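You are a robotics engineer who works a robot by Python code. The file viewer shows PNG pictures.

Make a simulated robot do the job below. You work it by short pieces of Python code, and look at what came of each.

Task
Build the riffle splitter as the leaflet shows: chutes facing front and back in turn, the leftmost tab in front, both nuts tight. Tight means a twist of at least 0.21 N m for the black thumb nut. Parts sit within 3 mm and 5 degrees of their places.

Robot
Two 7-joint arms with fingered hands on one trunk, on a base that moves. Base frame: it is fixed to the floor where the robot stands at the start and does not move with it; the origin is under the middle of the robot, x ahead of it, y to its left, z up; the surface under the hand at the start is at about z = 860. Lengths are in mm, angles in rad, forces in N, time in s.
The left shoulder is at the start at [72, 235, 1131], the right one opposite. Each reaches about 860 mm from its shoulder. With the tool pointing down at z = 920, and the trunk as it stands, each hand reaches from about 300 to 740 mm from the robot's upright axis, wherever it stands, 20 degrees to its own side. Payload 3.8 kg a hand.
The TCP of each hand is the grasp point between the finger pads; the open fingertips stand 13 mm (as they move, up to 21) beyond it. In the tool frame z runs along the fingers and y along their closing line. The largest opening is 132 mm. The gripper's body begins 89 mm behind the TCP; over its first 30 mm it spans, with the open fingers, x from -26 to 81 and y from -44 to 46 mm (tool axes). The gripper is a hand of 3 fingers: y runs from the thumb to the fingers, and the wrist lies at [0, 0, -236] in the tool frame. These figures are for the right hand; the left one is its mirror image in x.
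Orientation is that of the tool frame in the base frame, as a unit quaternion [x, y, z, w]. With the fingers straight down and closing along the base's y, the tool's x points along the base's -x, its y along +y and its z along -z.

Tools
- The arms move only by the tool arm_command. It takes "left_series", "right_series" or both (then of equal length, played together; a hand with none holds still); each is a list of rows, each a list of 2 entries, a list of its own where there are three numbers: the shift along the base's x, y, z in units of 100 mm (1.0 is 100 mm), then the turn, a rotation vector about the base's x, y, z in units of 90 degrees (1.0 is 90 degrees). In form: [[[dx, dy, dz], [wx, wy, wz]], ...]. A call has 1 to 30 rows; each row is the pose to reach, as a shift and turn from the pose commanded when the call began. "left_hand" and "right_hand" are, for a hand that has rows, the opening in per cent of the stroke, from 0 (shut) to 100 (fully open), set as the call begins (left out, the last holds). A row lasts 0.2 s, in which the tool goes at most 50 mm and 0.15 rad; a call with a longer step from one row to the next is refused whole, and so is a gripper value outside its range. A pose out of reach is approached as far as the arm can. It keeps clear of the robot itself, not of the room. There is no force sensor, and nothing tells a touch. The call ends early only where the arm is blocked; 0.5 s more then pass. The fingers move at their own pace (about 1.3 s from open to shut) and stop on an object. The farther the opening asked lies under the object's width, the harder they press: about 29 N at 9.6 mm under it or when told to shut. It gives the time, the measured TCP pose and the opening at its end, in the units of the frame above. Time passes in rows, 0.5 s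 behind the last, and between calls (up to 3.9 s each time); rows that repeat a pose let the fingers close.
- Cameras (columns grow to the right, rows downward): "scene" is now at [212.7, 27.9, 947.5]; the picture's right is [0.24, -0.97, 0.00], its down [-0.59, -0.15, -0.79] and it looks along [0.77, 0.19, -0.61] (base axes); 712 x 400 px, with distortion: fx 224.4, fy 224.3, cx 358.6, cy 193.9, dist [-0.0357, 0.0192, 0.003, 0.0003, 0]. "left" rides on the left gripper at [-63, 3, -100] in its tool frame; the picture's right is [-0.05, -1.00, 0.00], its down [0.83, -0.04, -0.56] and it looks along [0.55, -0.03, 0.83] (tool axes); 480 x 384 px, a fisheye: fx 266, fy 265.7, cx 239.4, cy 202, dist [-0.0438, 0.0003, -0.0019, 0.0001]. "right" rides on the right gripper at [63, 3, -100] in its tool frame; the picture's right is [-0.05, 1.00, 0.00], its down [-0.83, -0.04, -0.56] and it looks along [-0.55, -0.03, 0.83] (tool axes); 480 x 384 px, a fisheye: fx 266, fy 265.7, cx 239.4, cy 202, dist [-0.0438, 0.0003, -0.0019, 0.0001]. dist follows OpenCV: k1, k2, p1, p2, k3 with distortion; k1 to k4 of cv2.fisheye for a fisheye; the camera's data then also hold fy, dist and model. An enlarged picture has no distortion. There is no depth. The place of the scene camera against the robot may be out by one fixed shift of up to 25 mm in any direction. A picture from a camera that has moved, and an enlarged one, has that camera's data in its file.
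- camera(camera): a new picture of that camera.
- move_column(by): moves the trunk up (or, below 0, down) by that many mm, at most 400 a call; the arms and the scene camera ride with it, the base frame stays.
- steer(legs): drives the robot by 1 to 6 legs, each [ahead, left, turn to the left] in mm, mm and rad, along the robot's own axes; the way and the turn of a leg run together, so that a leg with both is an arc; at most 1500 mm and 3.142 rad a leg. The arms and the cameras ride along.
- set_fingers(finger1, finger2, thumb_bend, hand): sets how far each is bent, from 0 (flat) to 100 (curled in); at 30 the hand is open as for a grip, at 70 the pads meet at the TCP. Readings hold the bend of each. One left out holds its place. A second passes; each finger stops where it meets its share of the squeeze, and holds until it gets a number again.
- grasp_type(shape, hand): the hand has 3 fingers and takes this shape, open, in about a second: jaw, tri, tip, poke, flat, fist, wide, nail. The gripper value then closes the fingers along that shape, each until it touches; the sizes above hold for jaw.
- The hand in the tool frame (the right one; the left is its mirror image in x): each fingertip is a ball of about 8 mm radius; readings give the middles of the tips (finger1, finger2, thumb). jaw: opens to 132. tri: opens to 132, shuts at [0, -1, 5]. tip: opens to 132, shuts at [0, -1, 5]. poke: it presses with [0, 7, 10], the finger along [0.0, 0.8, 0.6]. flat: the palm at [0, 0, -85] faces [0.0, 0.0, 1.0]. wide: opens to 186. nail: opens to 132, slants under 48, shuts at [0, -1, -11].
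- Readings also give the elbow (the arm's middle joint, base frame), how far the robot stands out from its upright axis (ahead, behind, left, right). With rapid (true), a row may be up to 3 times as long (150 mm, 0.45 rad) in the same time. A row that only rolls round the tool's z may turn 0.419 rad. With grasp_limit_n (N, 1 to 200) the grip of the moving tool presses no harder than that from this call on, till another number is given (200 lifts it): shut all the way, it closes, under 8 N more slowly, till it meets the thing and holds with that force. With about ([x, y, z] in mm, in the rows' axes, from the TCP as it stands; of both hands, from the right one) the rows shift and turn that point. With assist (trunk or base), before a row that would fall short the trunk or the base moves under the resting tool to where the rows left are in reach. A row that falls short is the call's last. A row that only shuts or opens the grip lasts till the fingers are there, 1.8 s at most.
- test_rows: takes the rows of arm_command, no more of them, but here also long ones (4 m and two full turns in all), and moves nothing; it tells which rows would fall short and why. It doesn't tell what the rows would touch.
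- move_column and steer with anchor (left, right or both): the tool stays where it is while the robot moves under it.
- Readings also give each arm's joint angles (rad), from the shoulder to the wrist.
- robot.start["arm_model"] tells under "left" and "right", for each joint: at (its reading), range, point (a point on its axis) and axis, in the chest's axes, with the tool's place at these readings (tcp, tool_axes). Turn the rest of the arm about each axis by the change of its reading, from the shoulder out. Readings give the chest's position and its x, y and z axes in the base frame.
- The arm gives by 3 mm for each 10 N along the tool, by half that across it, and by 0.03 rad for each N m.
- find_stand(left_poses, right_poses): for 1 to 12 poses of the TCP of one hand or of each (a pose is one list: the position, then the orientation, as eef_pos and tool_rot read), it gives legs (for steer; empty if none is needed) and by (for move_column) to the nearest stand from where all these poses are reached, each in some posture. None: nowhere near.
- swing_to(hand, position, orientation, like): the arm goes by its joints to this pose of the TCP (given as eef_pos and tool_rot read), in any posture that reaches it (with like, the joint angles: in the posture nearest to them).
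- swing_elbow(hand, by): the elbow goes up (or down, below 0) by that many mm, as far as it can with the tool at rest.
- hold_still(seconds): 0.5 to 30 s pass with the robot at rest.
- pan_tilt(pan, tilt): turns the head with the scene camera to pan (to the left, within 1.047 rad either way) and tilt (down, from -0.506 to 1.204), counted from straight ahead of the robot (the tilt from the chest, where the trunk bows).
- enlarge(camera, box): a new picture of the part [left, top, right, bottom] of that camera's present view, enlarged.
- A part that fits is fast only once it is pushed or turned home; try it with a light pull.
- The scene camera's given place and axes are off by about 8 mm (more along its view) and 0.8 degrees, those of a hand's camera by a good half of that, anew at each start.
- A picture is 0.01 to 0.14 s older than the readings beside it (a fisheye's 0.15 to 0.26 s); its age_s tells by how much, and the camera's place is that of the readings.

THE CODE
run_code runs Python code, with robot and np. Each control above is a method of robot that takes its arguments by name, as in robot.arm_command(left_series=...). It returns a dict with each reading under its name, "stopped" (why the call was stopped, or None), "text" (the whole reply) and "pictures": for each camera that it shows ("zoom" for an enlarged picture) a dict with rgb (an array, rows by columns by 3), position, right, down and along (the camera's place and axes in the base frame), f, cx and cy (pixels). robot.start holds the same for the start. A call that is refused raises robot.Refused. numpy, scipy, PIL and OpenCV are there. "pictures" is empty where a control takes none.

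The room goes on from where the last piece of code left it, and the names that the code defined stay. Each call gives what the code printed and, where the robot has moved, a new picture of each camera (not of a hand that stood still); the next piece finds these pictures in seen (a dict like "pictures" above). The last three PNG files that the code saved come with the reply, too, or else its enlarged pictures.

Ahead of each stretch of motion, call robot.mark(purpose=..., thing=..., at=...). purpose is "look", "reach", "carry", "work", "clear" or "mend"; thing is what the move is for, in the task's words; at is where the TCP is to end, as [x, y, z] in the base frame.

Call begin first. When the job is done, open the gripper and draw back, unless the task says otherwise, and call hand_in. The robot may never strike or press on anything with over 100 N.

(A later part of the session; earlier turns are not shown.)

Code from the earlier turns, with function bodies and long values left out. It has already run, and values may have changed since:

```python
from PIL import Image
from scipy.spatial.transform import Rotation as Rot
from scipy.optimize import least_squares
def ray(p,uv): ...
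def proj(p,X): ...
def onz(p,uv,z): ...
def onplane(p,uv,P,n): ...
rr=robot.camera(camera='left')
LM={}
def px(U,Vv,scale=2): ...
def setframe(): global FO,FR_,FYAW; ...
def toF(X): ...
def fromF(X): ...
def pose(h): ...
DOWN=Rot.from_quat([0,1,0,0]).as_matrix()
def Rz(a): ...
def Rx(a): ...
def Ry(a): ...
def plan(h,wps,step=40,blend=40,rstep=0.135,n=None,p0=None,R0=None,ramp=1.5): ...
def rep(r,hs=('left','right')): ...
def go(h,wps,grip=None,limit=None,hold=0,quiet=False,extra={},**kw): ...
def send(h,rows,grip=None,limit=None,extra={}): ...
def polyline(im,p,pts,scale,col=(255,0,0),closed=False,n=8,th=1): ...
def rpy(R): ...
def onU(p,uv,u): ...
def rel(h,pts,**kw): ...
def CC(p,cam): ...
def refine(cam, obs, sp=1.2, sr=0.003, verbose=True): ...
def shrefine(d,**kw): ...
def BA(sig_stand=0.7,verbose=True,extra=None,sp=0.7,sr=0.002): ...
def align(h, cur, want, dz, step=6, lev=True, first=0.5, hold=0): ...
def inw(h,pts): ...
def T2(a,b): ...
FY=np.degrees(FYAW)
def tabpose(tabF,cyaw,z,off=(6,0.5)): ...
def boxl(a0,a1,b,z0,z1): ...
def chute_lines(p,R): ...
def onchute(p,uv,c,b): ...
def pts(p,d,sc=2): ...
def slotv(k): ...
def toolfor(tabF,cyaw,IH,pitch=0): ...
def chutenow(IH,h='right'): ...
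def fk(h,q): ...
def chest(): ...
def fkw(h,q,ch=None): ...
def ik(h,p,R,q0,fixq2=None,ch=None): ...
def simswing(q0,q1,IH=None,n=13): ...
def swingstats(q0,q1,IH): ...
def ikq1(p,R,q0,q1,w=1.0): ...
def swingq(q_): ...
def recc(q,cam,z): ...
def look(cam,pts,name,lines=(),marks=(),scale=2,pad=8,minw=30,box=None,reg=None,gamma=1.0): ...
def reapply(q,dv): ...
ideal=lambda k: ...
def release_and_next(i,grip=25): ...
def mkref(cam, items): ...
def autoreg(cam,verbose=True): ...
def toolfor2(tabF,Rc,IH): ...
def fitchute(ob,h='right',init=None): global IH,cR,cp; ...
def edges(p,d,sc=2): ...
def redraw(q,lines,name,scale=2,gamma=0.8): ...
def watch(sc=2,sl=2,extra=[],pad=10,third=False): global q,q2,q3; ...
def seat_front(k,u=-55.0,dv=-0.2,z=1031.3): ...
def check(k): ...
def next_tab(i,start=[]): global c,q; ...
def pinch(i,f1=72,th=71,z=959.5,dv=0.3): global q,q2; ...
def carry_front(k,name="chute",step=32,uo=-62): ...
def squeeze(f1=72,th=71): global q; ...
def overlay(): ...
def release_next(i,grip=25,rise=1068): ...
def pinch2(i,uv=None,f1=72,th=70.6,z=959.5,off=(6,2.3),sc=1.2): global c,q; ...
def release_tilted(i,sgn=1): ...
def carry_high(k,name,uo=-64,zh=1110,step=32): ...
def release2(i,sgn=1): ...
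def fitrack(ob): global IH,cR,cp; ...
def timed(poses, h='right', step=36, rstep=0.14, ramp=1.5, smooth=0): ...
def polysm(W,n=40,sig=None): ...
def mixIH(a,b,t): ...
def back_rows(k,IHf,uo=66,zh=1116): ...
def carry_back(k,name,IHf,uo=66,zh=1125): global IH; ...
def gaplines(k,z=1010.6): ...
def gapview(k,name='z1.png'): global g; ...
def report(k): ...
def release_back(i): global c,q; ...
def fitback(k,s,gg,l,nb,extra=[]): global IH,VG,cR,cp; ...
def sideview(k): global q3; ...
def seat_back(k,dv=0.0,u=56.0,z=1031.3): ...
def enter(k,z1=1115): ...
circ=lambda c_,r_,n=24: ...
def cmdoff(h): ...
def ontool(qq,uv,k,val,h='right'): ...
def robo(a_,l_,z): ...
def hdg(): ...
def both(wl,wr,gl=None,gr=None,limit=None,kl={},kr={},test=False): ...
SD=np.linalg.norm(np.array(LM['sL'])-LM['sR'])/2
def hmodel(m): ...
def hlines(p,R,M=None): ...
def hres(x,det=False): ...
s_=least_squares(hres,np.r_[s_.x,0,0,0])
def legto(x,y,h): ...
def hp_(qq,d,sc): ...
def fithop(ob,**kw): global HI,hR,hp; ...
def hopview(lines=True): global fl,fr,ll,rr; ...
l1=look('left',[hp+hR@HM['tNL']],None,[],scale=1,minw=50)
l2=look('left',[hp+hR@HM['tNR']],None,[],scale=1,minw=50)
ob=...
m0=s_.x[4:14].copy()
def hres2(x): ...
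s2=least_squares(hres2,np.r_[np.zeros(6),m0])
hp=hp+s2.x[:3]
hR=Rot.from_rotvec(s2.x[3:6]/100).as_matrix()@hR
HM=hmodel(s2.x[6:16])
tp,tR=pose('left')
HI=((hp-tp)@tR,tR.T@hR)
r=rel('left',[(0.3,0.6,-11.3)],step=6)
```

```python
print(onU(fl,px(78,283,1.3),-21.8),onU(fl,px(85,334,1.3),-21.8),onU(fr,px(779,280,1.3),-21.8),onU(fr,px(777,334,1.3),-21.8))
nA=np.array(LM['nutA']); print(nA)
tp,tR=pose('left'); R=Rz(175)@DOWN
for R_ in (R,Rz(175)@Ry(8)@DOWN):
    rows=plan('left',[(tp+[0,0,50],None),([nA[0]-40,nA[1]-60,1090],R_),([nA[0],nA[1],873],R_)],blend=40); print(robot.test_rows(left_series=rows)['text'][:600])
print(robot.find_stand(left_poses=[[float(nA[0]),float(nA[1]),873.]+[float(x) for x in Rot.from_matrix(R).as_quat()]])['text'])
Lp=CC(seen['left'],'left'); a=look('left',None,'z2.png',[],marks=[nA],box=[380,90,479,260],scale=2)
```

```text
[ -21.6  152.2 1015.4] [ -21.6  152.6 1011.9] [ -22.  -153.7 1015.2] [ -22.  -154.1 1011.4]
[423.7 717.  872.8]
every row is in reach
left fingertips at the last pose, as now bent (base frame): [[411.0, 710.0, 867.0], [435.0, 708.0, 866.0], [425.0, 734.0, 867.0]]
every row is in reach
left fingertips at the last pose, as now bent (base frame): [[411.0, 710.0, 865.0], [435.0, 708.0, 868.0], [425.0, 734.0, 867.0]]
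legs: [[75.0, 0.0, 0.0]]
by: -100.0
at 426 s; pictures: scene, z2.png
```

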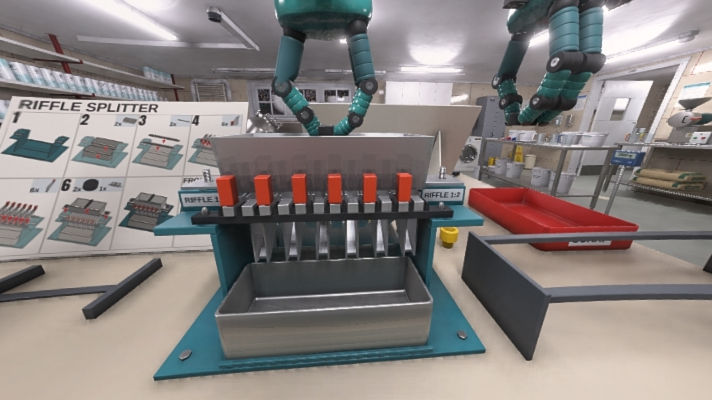

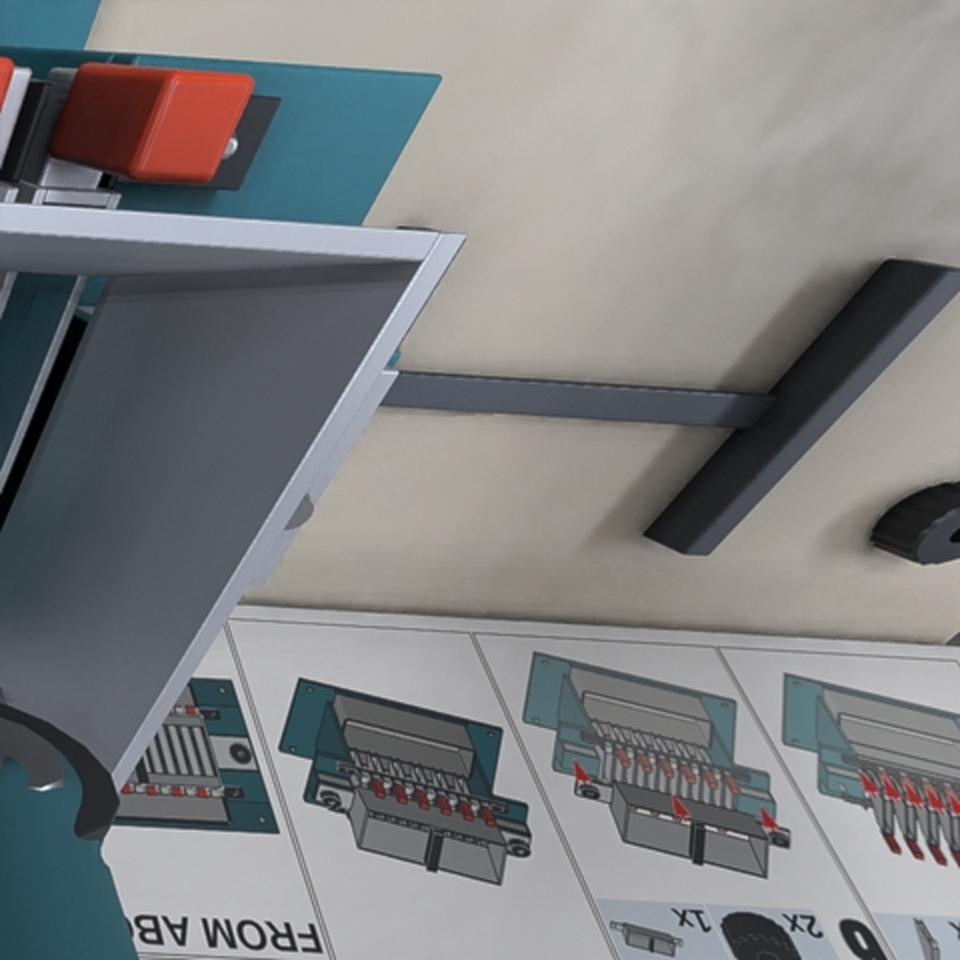

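```python
tp,tR=pose('left'); robot.mark(purpose="clear", thing="hopper", at=[float(tp[0]),float(tp[1]),1125.])
r=send('left',[[[0,0,0],[0,0,0]]],grip=31); rep(r,('left',))
autoreg('scene',False); hopview(False)
print(onU(fl,px(32,352,1.3),-23.5),onU(fr,px(800,351,1.3),-23.5),cmdoff('left'),cmdoff('right'))
robot.mark(purpose="reach", thing="black thumb nut beside the leaflet", at=[float(nA[0]),float(nA[1]),873.])
tp,tR=pose('left'); R=Rz(175)@DOWN
wl=[(tp+[0,0,48],None),([345,420,1120],R),([nA[0]-8,nA[1]-15,1010],R),([nA[0],nA[1],903],R)]; wr=[(fromF([0,-150,1088]),Rz(FY+90)@DOWN),(fromF([0.2,-136.5,1056]),Rz(FY+90)@DOWN)]
r=both(wl,wr,kl=dict(blend=[25,80,50]),kr=dict(blend=15)); print(r['left_joint angles'])
b=look('left',circ(nA,25),'z3.png',[circ(nA,14.35)],scale=1.5,pad=6)
```

```text
t=427.5 left: [ 315.4  189.5 1071.2] yaw 174.73 tilt [1.89, -1.35] open 40.4 | base [-168.5, 228.5, -0.099] chest [-187.4, 235.4, 1184.0] stopped None  
[ -23.3  154.4 1008.9] [ -23.7 -154.2 1007. ] [-0.8  1.5  1.2] [-0.2 -0.4  0.7]
t=432.3 left: [423.1 717.5 905.5] yaw 174.84 tilt [0.0, -0.0] open 40.5 | right: [ 301.8   57.  1056.9] yaw 84.65 tilt [0.08, -0.08] open 20.6 | base [-168.5, 228.5, -0.099] chest [-187.9, 234.5, 1184.5] stopped None  
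[1.367, 1.122, -1.449, 0.681, -1.319, 1.384, 1.4]
at 432 s; pictures: scene, right, left, z1.png, z2.png, z3.png
```

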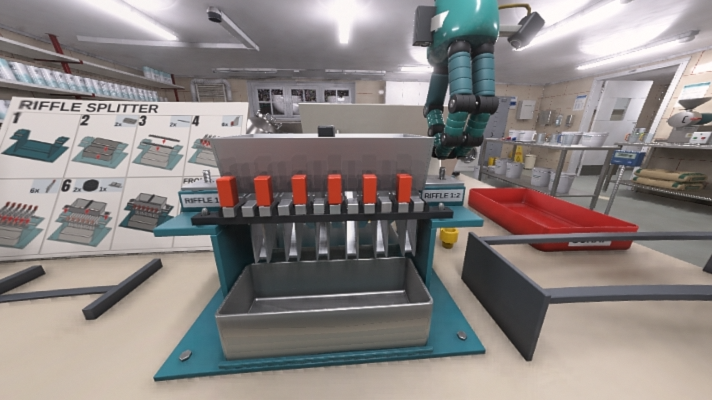

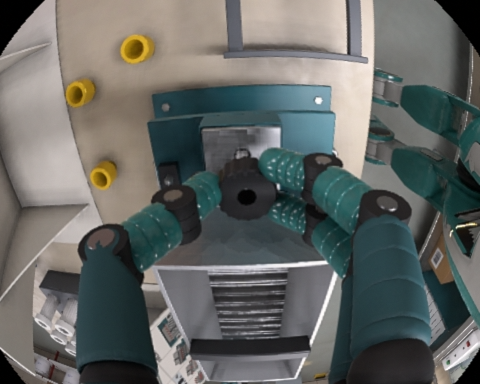

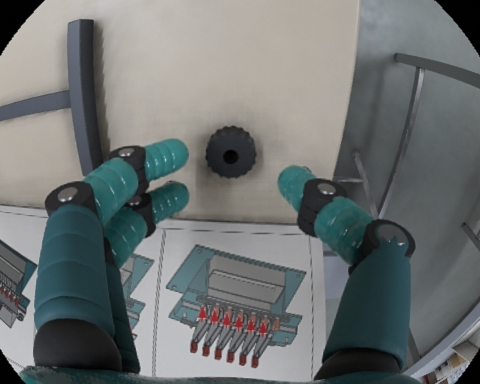

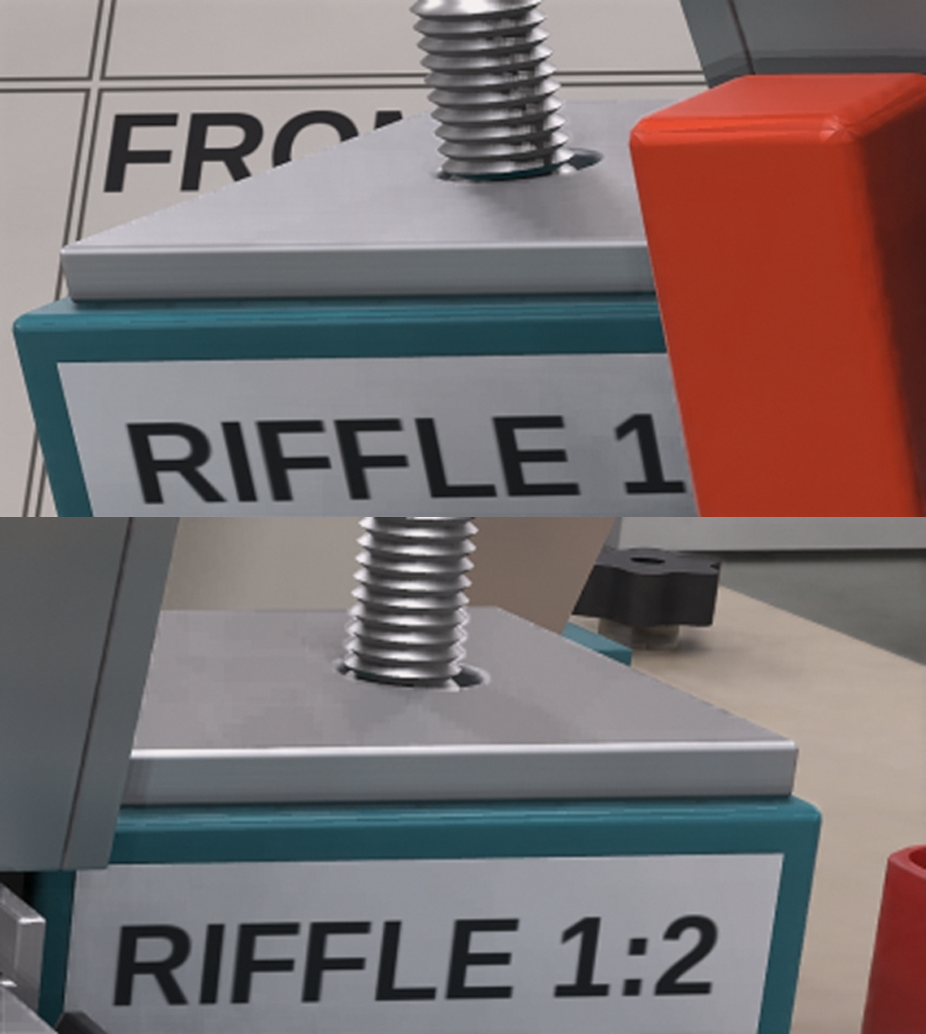

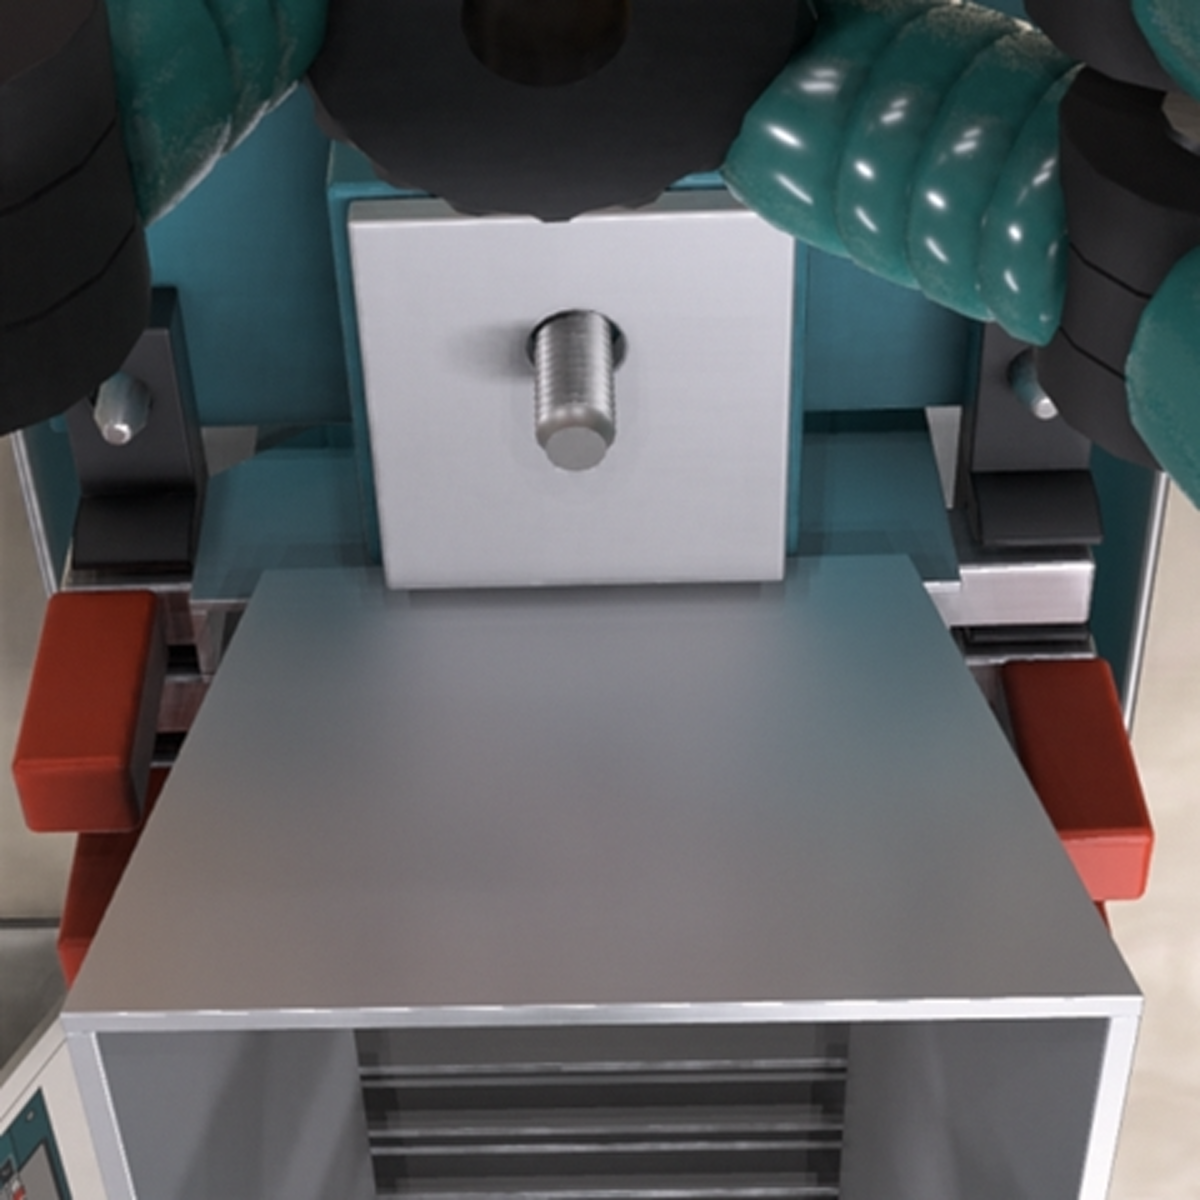

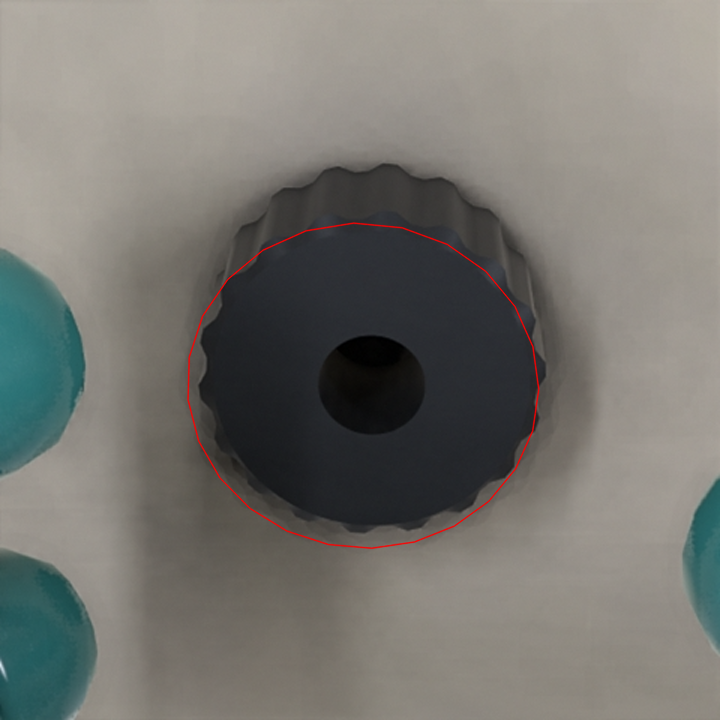

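```python
nA=onz(b,px(372,385,1.5),871.8); print(nA); p=np.array([nA[0],nA[1],873.6])-R@[0,0.8,0]
r=go('left',[(p+[0,0,12],R),(p,R)],step=14,blend=5)
b=look('left',circ(nA,30),'z2.png',[circ(nA,14.35)],scale=1.5,pad=6); print(r['left_fingertips'],cmdoff('left'))
```

```text
[423.4 717.8 871.8]
t=433.5 left: [424.6 720.7 873.5] yaw 175.07 tilt [-0.0, -0.11] open 40.3 | base [-168.5, 228.5, -0.099] chest [-189.0, 235.3, 1184.4] stopped None  
[[-12.9, 27.4, 4.6], [11.7, 27.9, 5.6], [-0.1, -29.9, 4.2]] [-0.8 -1.  -1.4]
at 433 s; pictures: scene, left, z2.png
```

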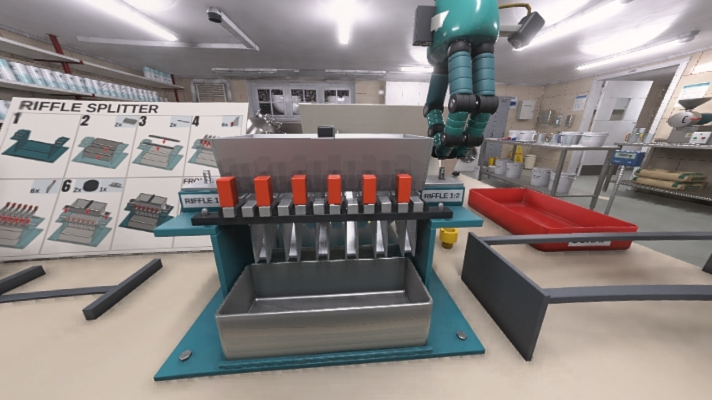

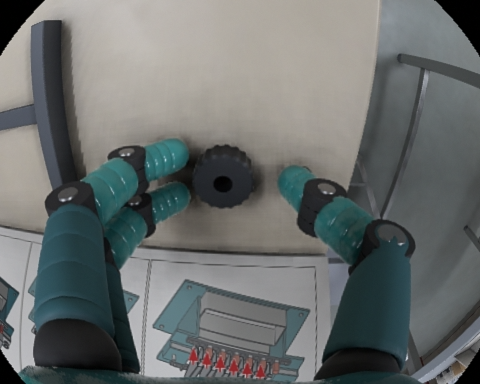

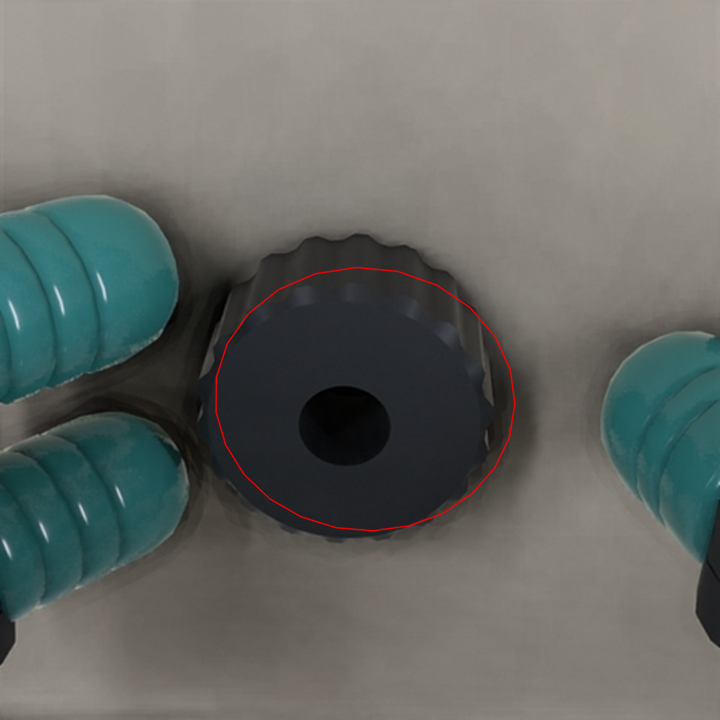

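```python
print(ontool(b,px(345,426,1.5),2,0.5,'left'))
tp,tR=pose('left'); d=(tR@np.array([0,3.5,0])/100+[0,0,0.004]).tolist()
r=send('left',[[d,[0,0,0]]]*5,grip=0,limit=20); rep(r,('left',)); print(r['left_fingertips'])
b=look('left',circ(nA,30),'z2.png',[],scale=1.5,pad=6)
autoreg('scene',True); sR=np.array(LM['sR']); sL=np.array(LM['sL'])
a=look('scene',circ(sR-[0,0,18],25)+circ(sR+[0,0,35],25),'z1.png',[],scale=2,pad=4,gamma=0.6)
b3=look('right',circ(sR-[0,0,15],20)+circ(sR+[0,0,28],20),'z3.png',[],scale=2,pad=4,gamma=0.6)
```

```text
[0.5 4.8 0.5]
t=434.9 left: [423.8 717.7 873.9] yaw 174.96 tilt [0.12, 0.11] open 20.8 | base [-168.5, 228.5, -0.099] chest [-188.6, 235.3, 1184.2] stopped None  
[[-11.3, 17.3, 4.7], [12.4, 17.3, 4.2], [0.5, -17.0, 3.3]]
[0.99, 0.97, 0.97, 0.95] refine scene [-0.3  0.1  0.1] [-0.4  0.  -0. ] res [0.03, 0.03, 0.02, 0.02]
at 435 s; pictures: scene, left, z2.png, z1.png, z3.png
```

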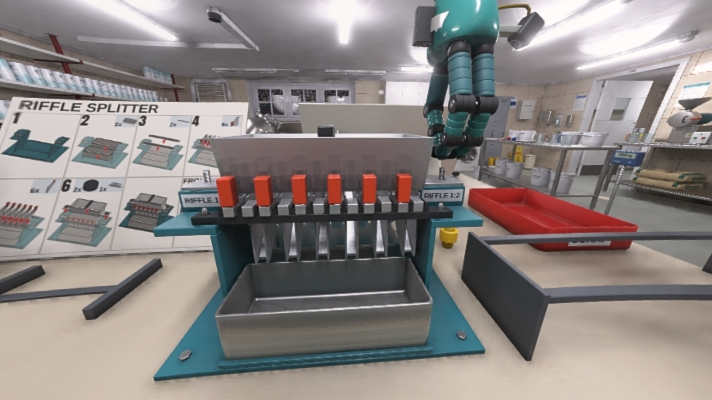

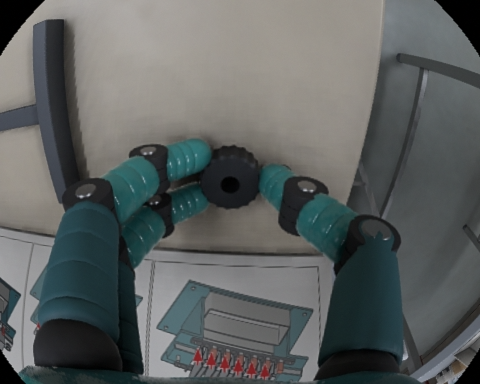

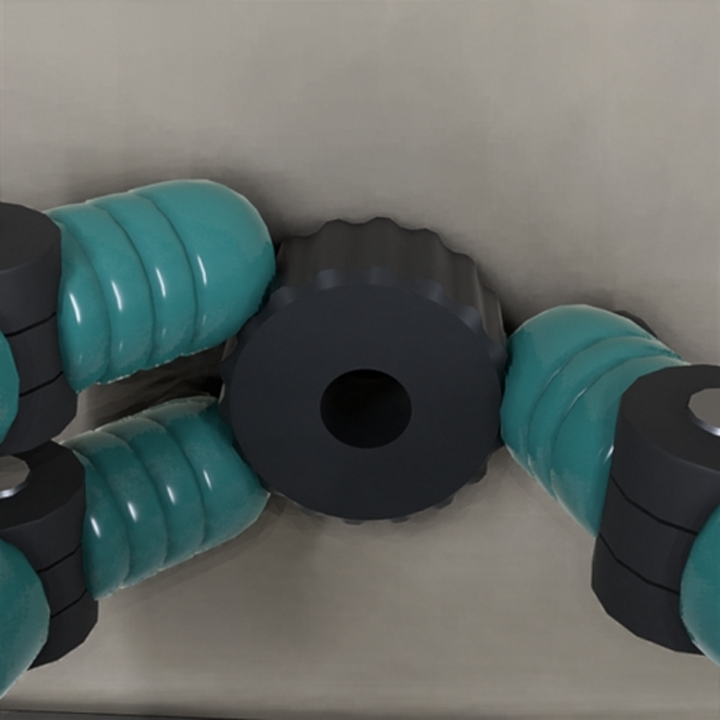

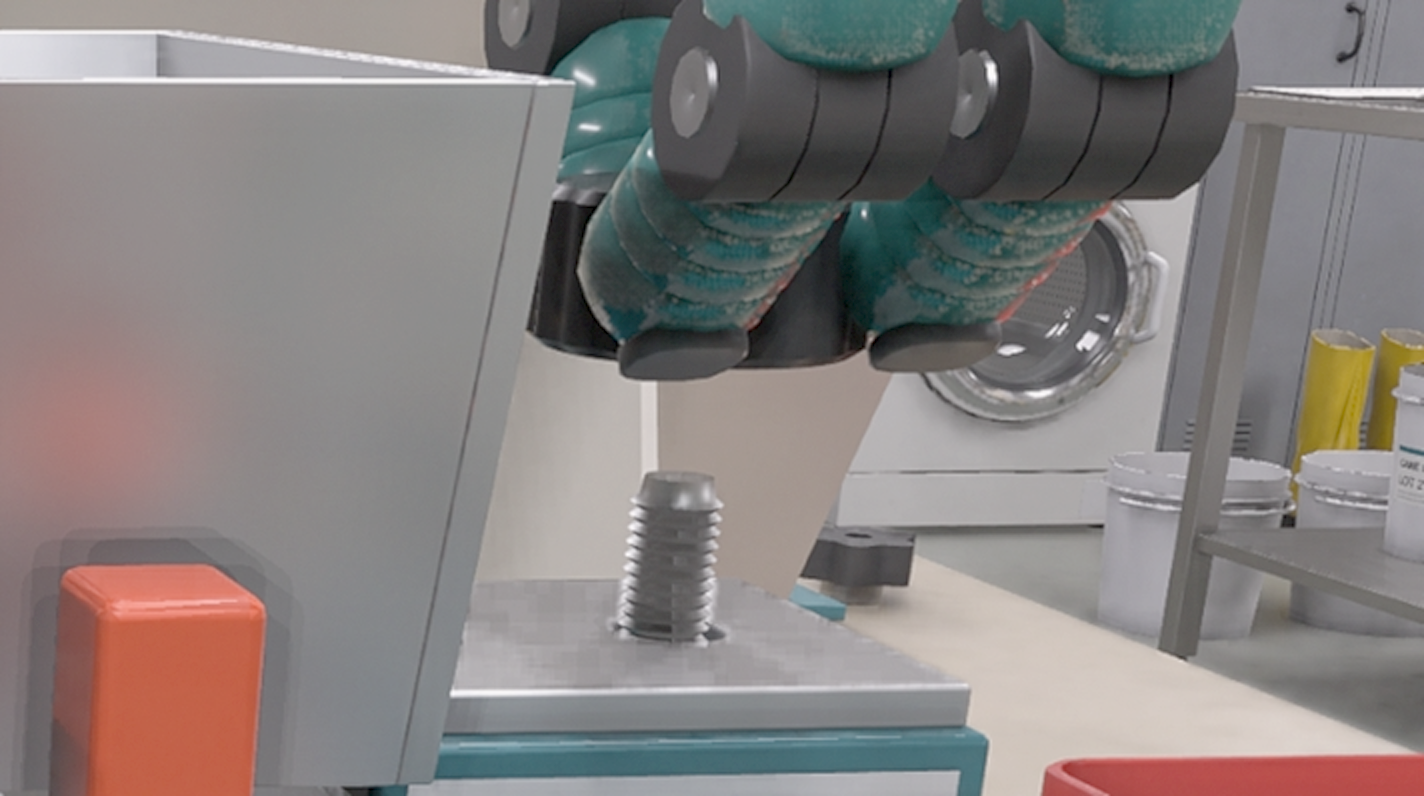

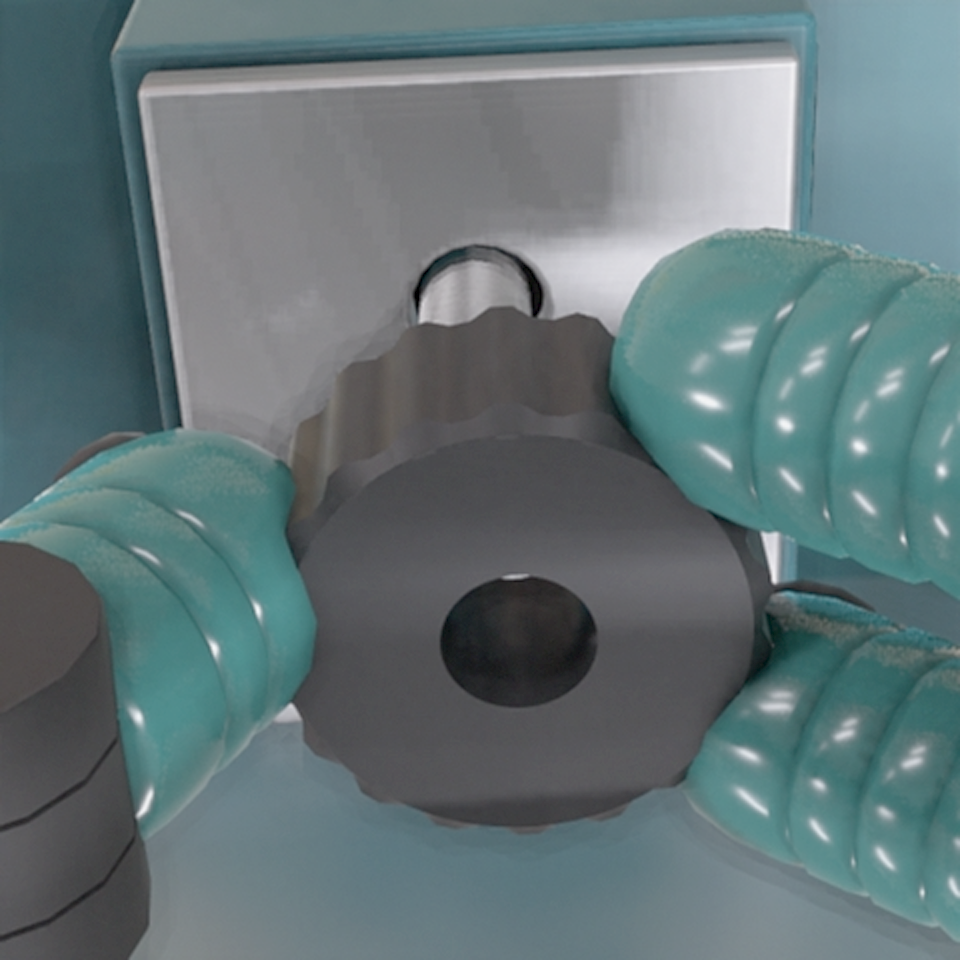

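```python
r=robot.camera(camera='scene'); Image.fromarray(r['pictures']['scene']['rgb']).resize((1424,800)).save('s.png')
tp,tR=pose('right')
a=look('scene',[sR+np.array([0,0,-18]),tp+np.array([0,0,20]),tp+np.array([0,30,0]),tp-np.array([0,30,0])],'a.png',marks=[sR,tp],lines=[circ(sR,3),circ(tp-np.array([0,0,13]),14.35)],pad=6)
b=look('right',[sR+np.array([0,0,-14]),tp+np.array([0,0,0]),tp+np.array([0,30,0]),tp-np.array([0,30,0]),tp+np.array([30,0,0]),tp-np.array([30,0,0])],'b.png',marks=[sR,tp],lines=[circ(sR,3),circ(tp,14.35)],pad=6)
print(tp,sR,cmdoff('right'))
```

```text
[ 301.6   56.7 1056.7] [ 302.9   57.5 1029.3] [ 1.5  0.8 -0.5]
at 435 s; pictures: scene, s.png, a.png, b.png
```

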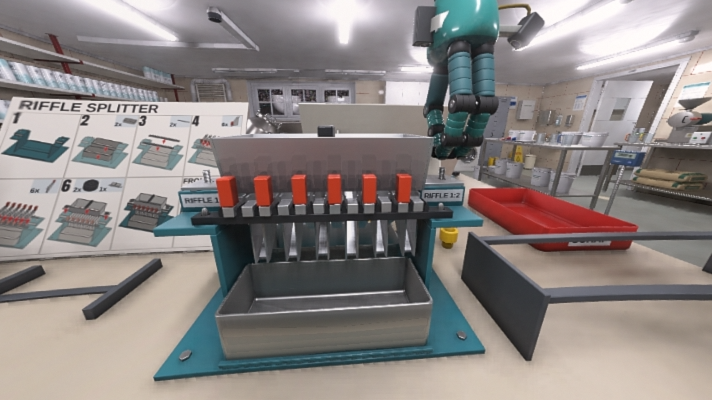

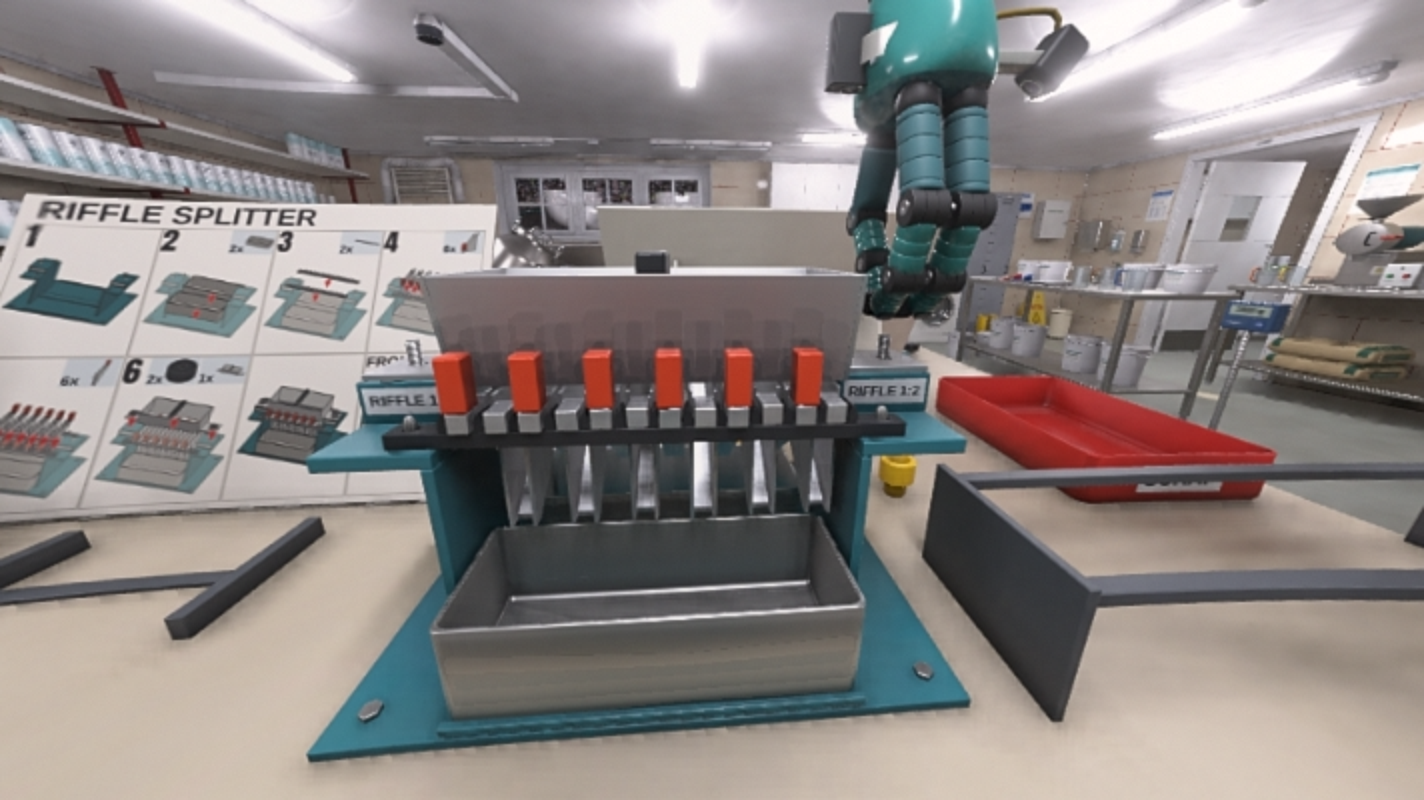

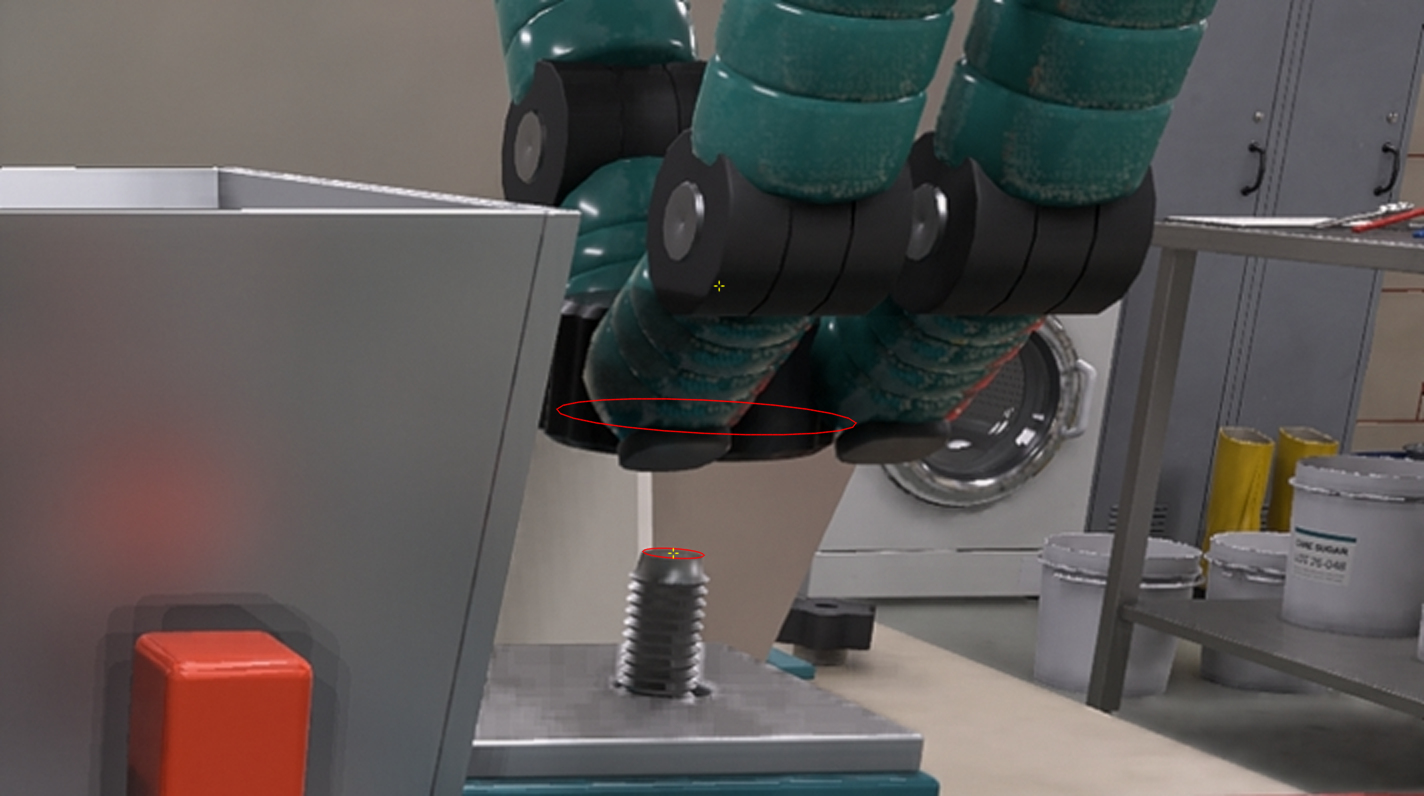

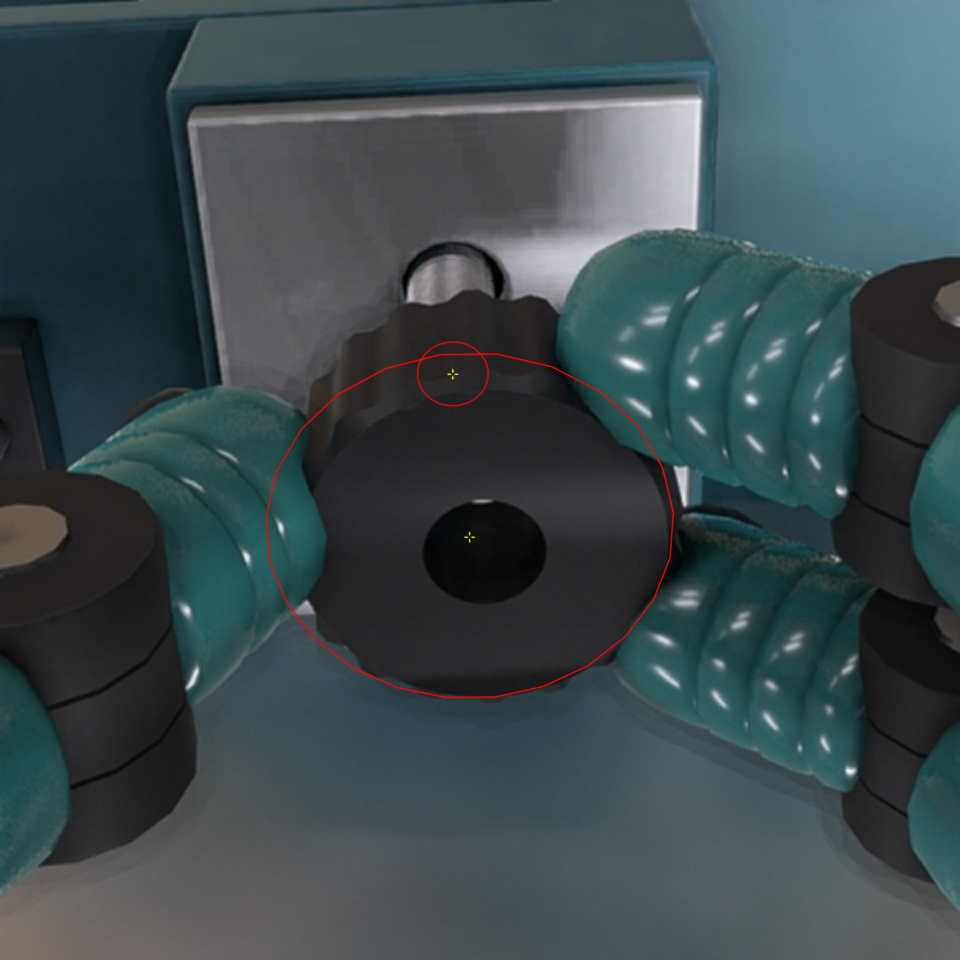

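```python
for zn in (tp[2]-0.5,tp[2]-1.5,tp[2]-2.5):
    n_=onz(b,px(484.5,551),zn); h_=onz(b,px(454,288),1015.2)
    print(zn,toF(n_).round(2),toF(h_).round(2), 'hole dia',np.linalg.norm(onz(b,px(423,551),zn)-onz(b,px(546,551),zn)).round(2))
print('flange corners',toF(onz(b,px(190,120),1015.2)).round(1),toF(onz(b,px(701,94),1015.2)).round(1))
print('scene nut left/right',toF(onU(a,px(541,428),0)).round(1),toF(onU(a,px(838,440),0)).round(1),'stud',toF(onU(a,px(670,552),0)).round(1),toF(onU(a,px(661,688),0)).round(1))
print(toF(tp),toF(sR),toF(a['position']))
```

```text
1056.2 [  -2.  -135.9 1056.2] [  -0.1 -138.1 1015.2] hole dia 8.77
1055.2 [  -2.  -135.3 1055.2] [  -0.1 -138.1 1015.2] hole dia 8.85
1054.2 [  -2.  -134.6 1054.2] [  -0.1 -138.1 1015.2] hole dia 8.94
flange corners [  21.8 -154.8 1015.2] [ -21.9 -154.8 1015.2]
scene nut left/right [-285.1 -342.1 1042.4] [-282.2 -373.7 1041. ] stud [-283.7 -357.2 1029.5] [-283.6 -358.  1014.9]
[  -1.  -137.5 1056.7] [   0.2 -136.5 1029.3] [-257.7  -13.4 1077. ]
at 435 s; pictures: none, as the robot has not moved
```

```python
a=look('scene',[sR+np.array([0,0,0]),tp+np.array([0,0,0]),tp+np.array([0,22,0]),tp-np.array([0,22,0])],'a.png',pad=3,gamma=0.5)
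b=look('right',[tp+np.array([0,0,-13]),tp+np.array([0,20,0]),tp-np.array([0,20,0]),tp+np.array([17,0,0]),tp-np.array([17,0,0])],'b.png',pad=3,gamma=0.5)
```

```text
at 435 s; pictures: a.png, b.png
```

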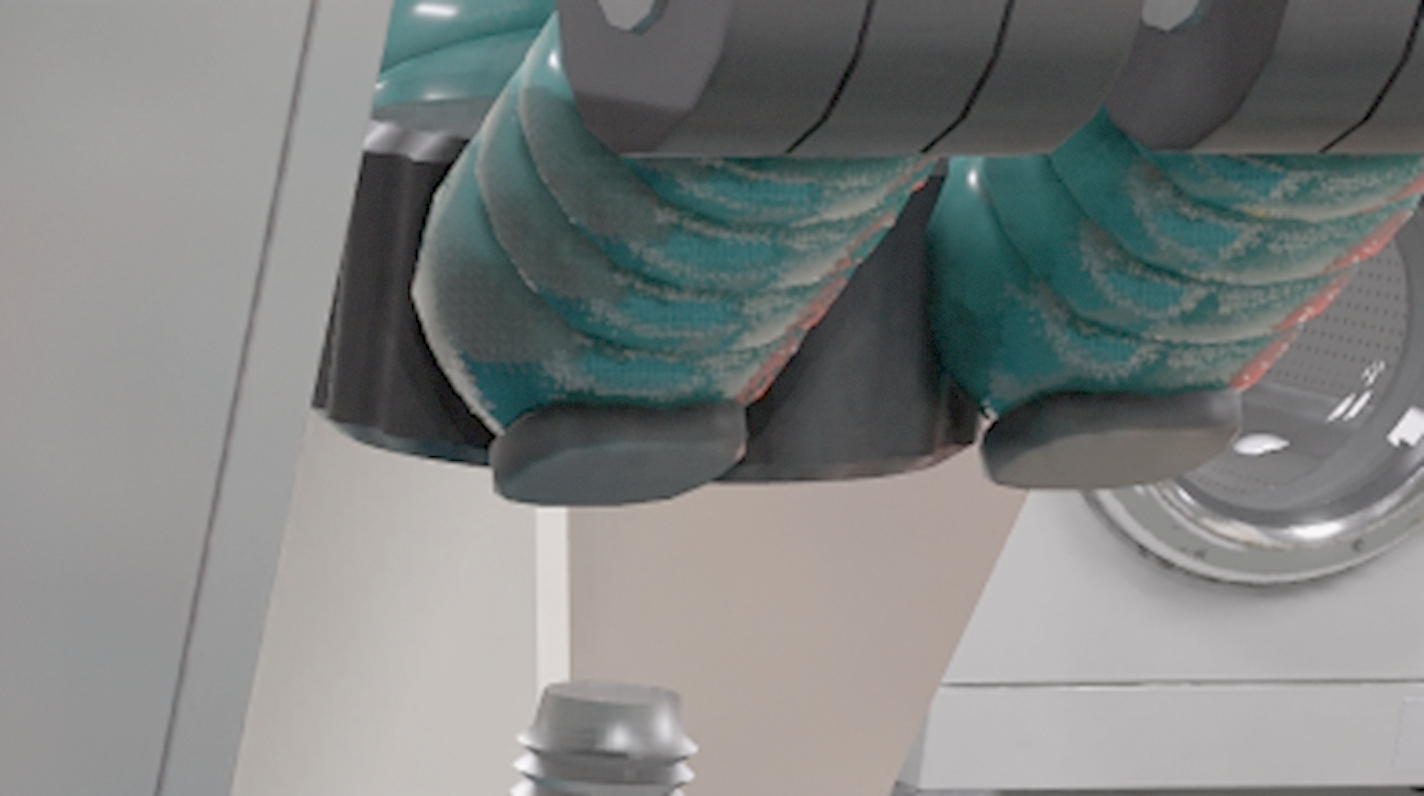

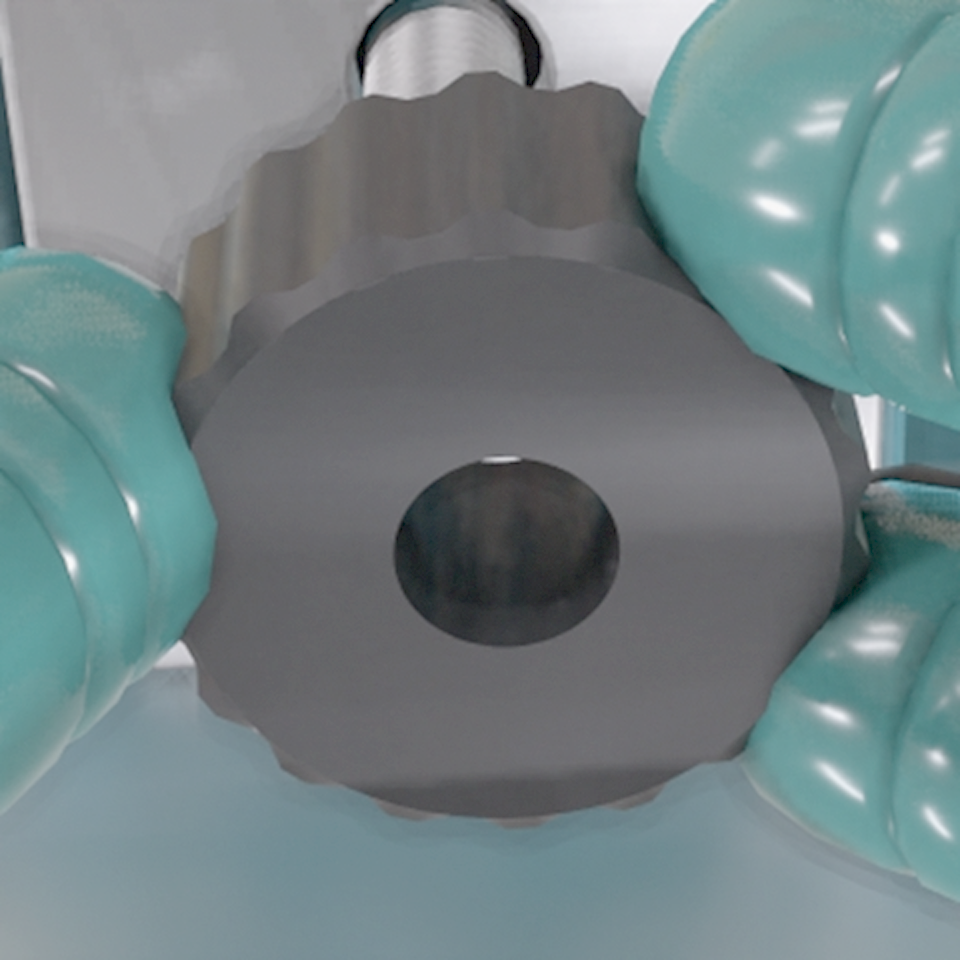

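```python
from scipy.optimize import least_squares
def cres(q,pts,c,r):
    return [np.linalg.norm((onz(q,px(*p),c[2])-c)[:2])-r for p in pts]
def pres(q,pts,c,r,n=360):
    P=proj(q,np.array(circ(c,r,n))); return [np.min(np.linalg.norm(P-np.array(px(*p)),axis=1)) for p in pts]
# per-camera shift so that the stud / flange hole sits where known
st=onplane(a,px(613,689),sR,a['along']); sha=st-sR; print('scene shift',sha.round(2))
shb=FR_@np.array([-0.15,-1.7,0])
def f(x):
    c=sR+FR_@np.array([x[0],x[1],0]); top=np.r_[c[:2],x[2]]; bot=top-[0,0,13]
    sa=a['f']/np.linalg.norm(c-a['position'])
    r1=np.array(pres(a,[(318,412),(345,435),(400,453),(490,466),(730,481),(830,478),(910,470),(960,450),(985,420)],bot+sha,14.1,2000))/sa
    r2=cres(b,[(394,551),(620,551),(506,455),(506,647)],top+shb*0.78,x[3])
    return np.r_[r1,r2]
s=least_squares(f,[-1,1,1055.5,4.35],diff_step=1e-3,x_scale=1); 
from scipy.optimize import minimize
s=minimize(lambda x:(f(x)**2).sum(),[-1.5,1,1055.5,4.35],method='Nelder-Mead',options=dict(initial_simplex=np.array([-1.5,1,1055.5,4.35])+np.vstack([np.zeros(4),np.eye(4)*.6])))
print(s.x.round(2),f(s.x).round(2))
```

```text
scene shift [0.  0.1 0.1]
[  -2.6    2.2 1054.7    4.5] [ 0.5  0.1  0.3  0.3  0.4  0.3  0.3  0.   1.7  0.5 -0.5 -0.8  0.8]
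at 435 s; pictures: none, as the robot has not moved
```

```python
def fa(x):
    c=sR+a['right']*x[0]; bot=np.r_[c[:2],x[1]]; sa=a['f']/np.linalg.norm(c-a['position'])
    return np.array(pres(a,[(318,412),(345,435),(400,453),(490,466),(730,481),(830,478),(910,470),(960,450),(985,420)],bot+sha,x[2],2000))/sa
s=minimize(lambda x:(fa(x)**2).sum(),[0,1041,14],method='Nelder-Mead',options=dict(initial_simplex=np.array([0,1041,14])+np.vstack([np.zeros(3),np.eye(3)*.6])))
print(s.x.round(2),fa(s.x).round(2),a['right']@FR_)
for zt in (1054,1055,1056,1057):
    P=np.array([onz(b,px(*p),zt) for p in [(394,551),(620,551),(506,455),(506,647)]]); P2=np.array([onz(b,px(*p),zt) for p in [(500,256),(841,520),(510,818),(195,445)]])
    def cf(P):
        A=np.c_[2*P[:,:2],np.ones(len(P))]; k=np.linalg.lstsq(A,(P[:,:2]**2).sum(1),rcond=None)[0]; return k[:2],np.sqrt(k[2]+k[:2]@k[:2])
    c1,r1=cf(P); c2,r2=cf(P2); print(zt,((np.r_[c1,0]-sR-shb*.78)@FR_)[:2].round(2),r1.round(2),((np.r_[c2,0]-sR-shb*.78)@FR_)[:2].round(2),r2.round(2))
c=sR+a['right']*s.x[0]; im=a['im'].copy(); polyline(im,a,circ(np.r_[c[:2],s.x[1]]+sha,s.x[2]),2); polyline(im,a,circ(np.r_[c[:2],s.x[1]+13]+sha,13),2); polyline(im,a,circ(sR+sha,3),2);Image.fromarray(im).save('a.png')
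```

```text
[   0.6 1041.3   14.9] [0.2 0.1 0.4 0.4 0.3 0.1 0.1 0.8 0.5] [-0.1 -1.   0. ]
1054 [-2.1  3.5] 4.51 [-2.1  3.5] 13.22
1055 [-2.1  2.8] 4.47 [-2.1  2.9] 13.09
1056 [-2.1  2.2] 4.42 [-2.1  2.2] 12.96
1057 [-2.1  1.5] 4.38 [-2.2  1.6] 12.84
at 435 s; pictures: a.png
```

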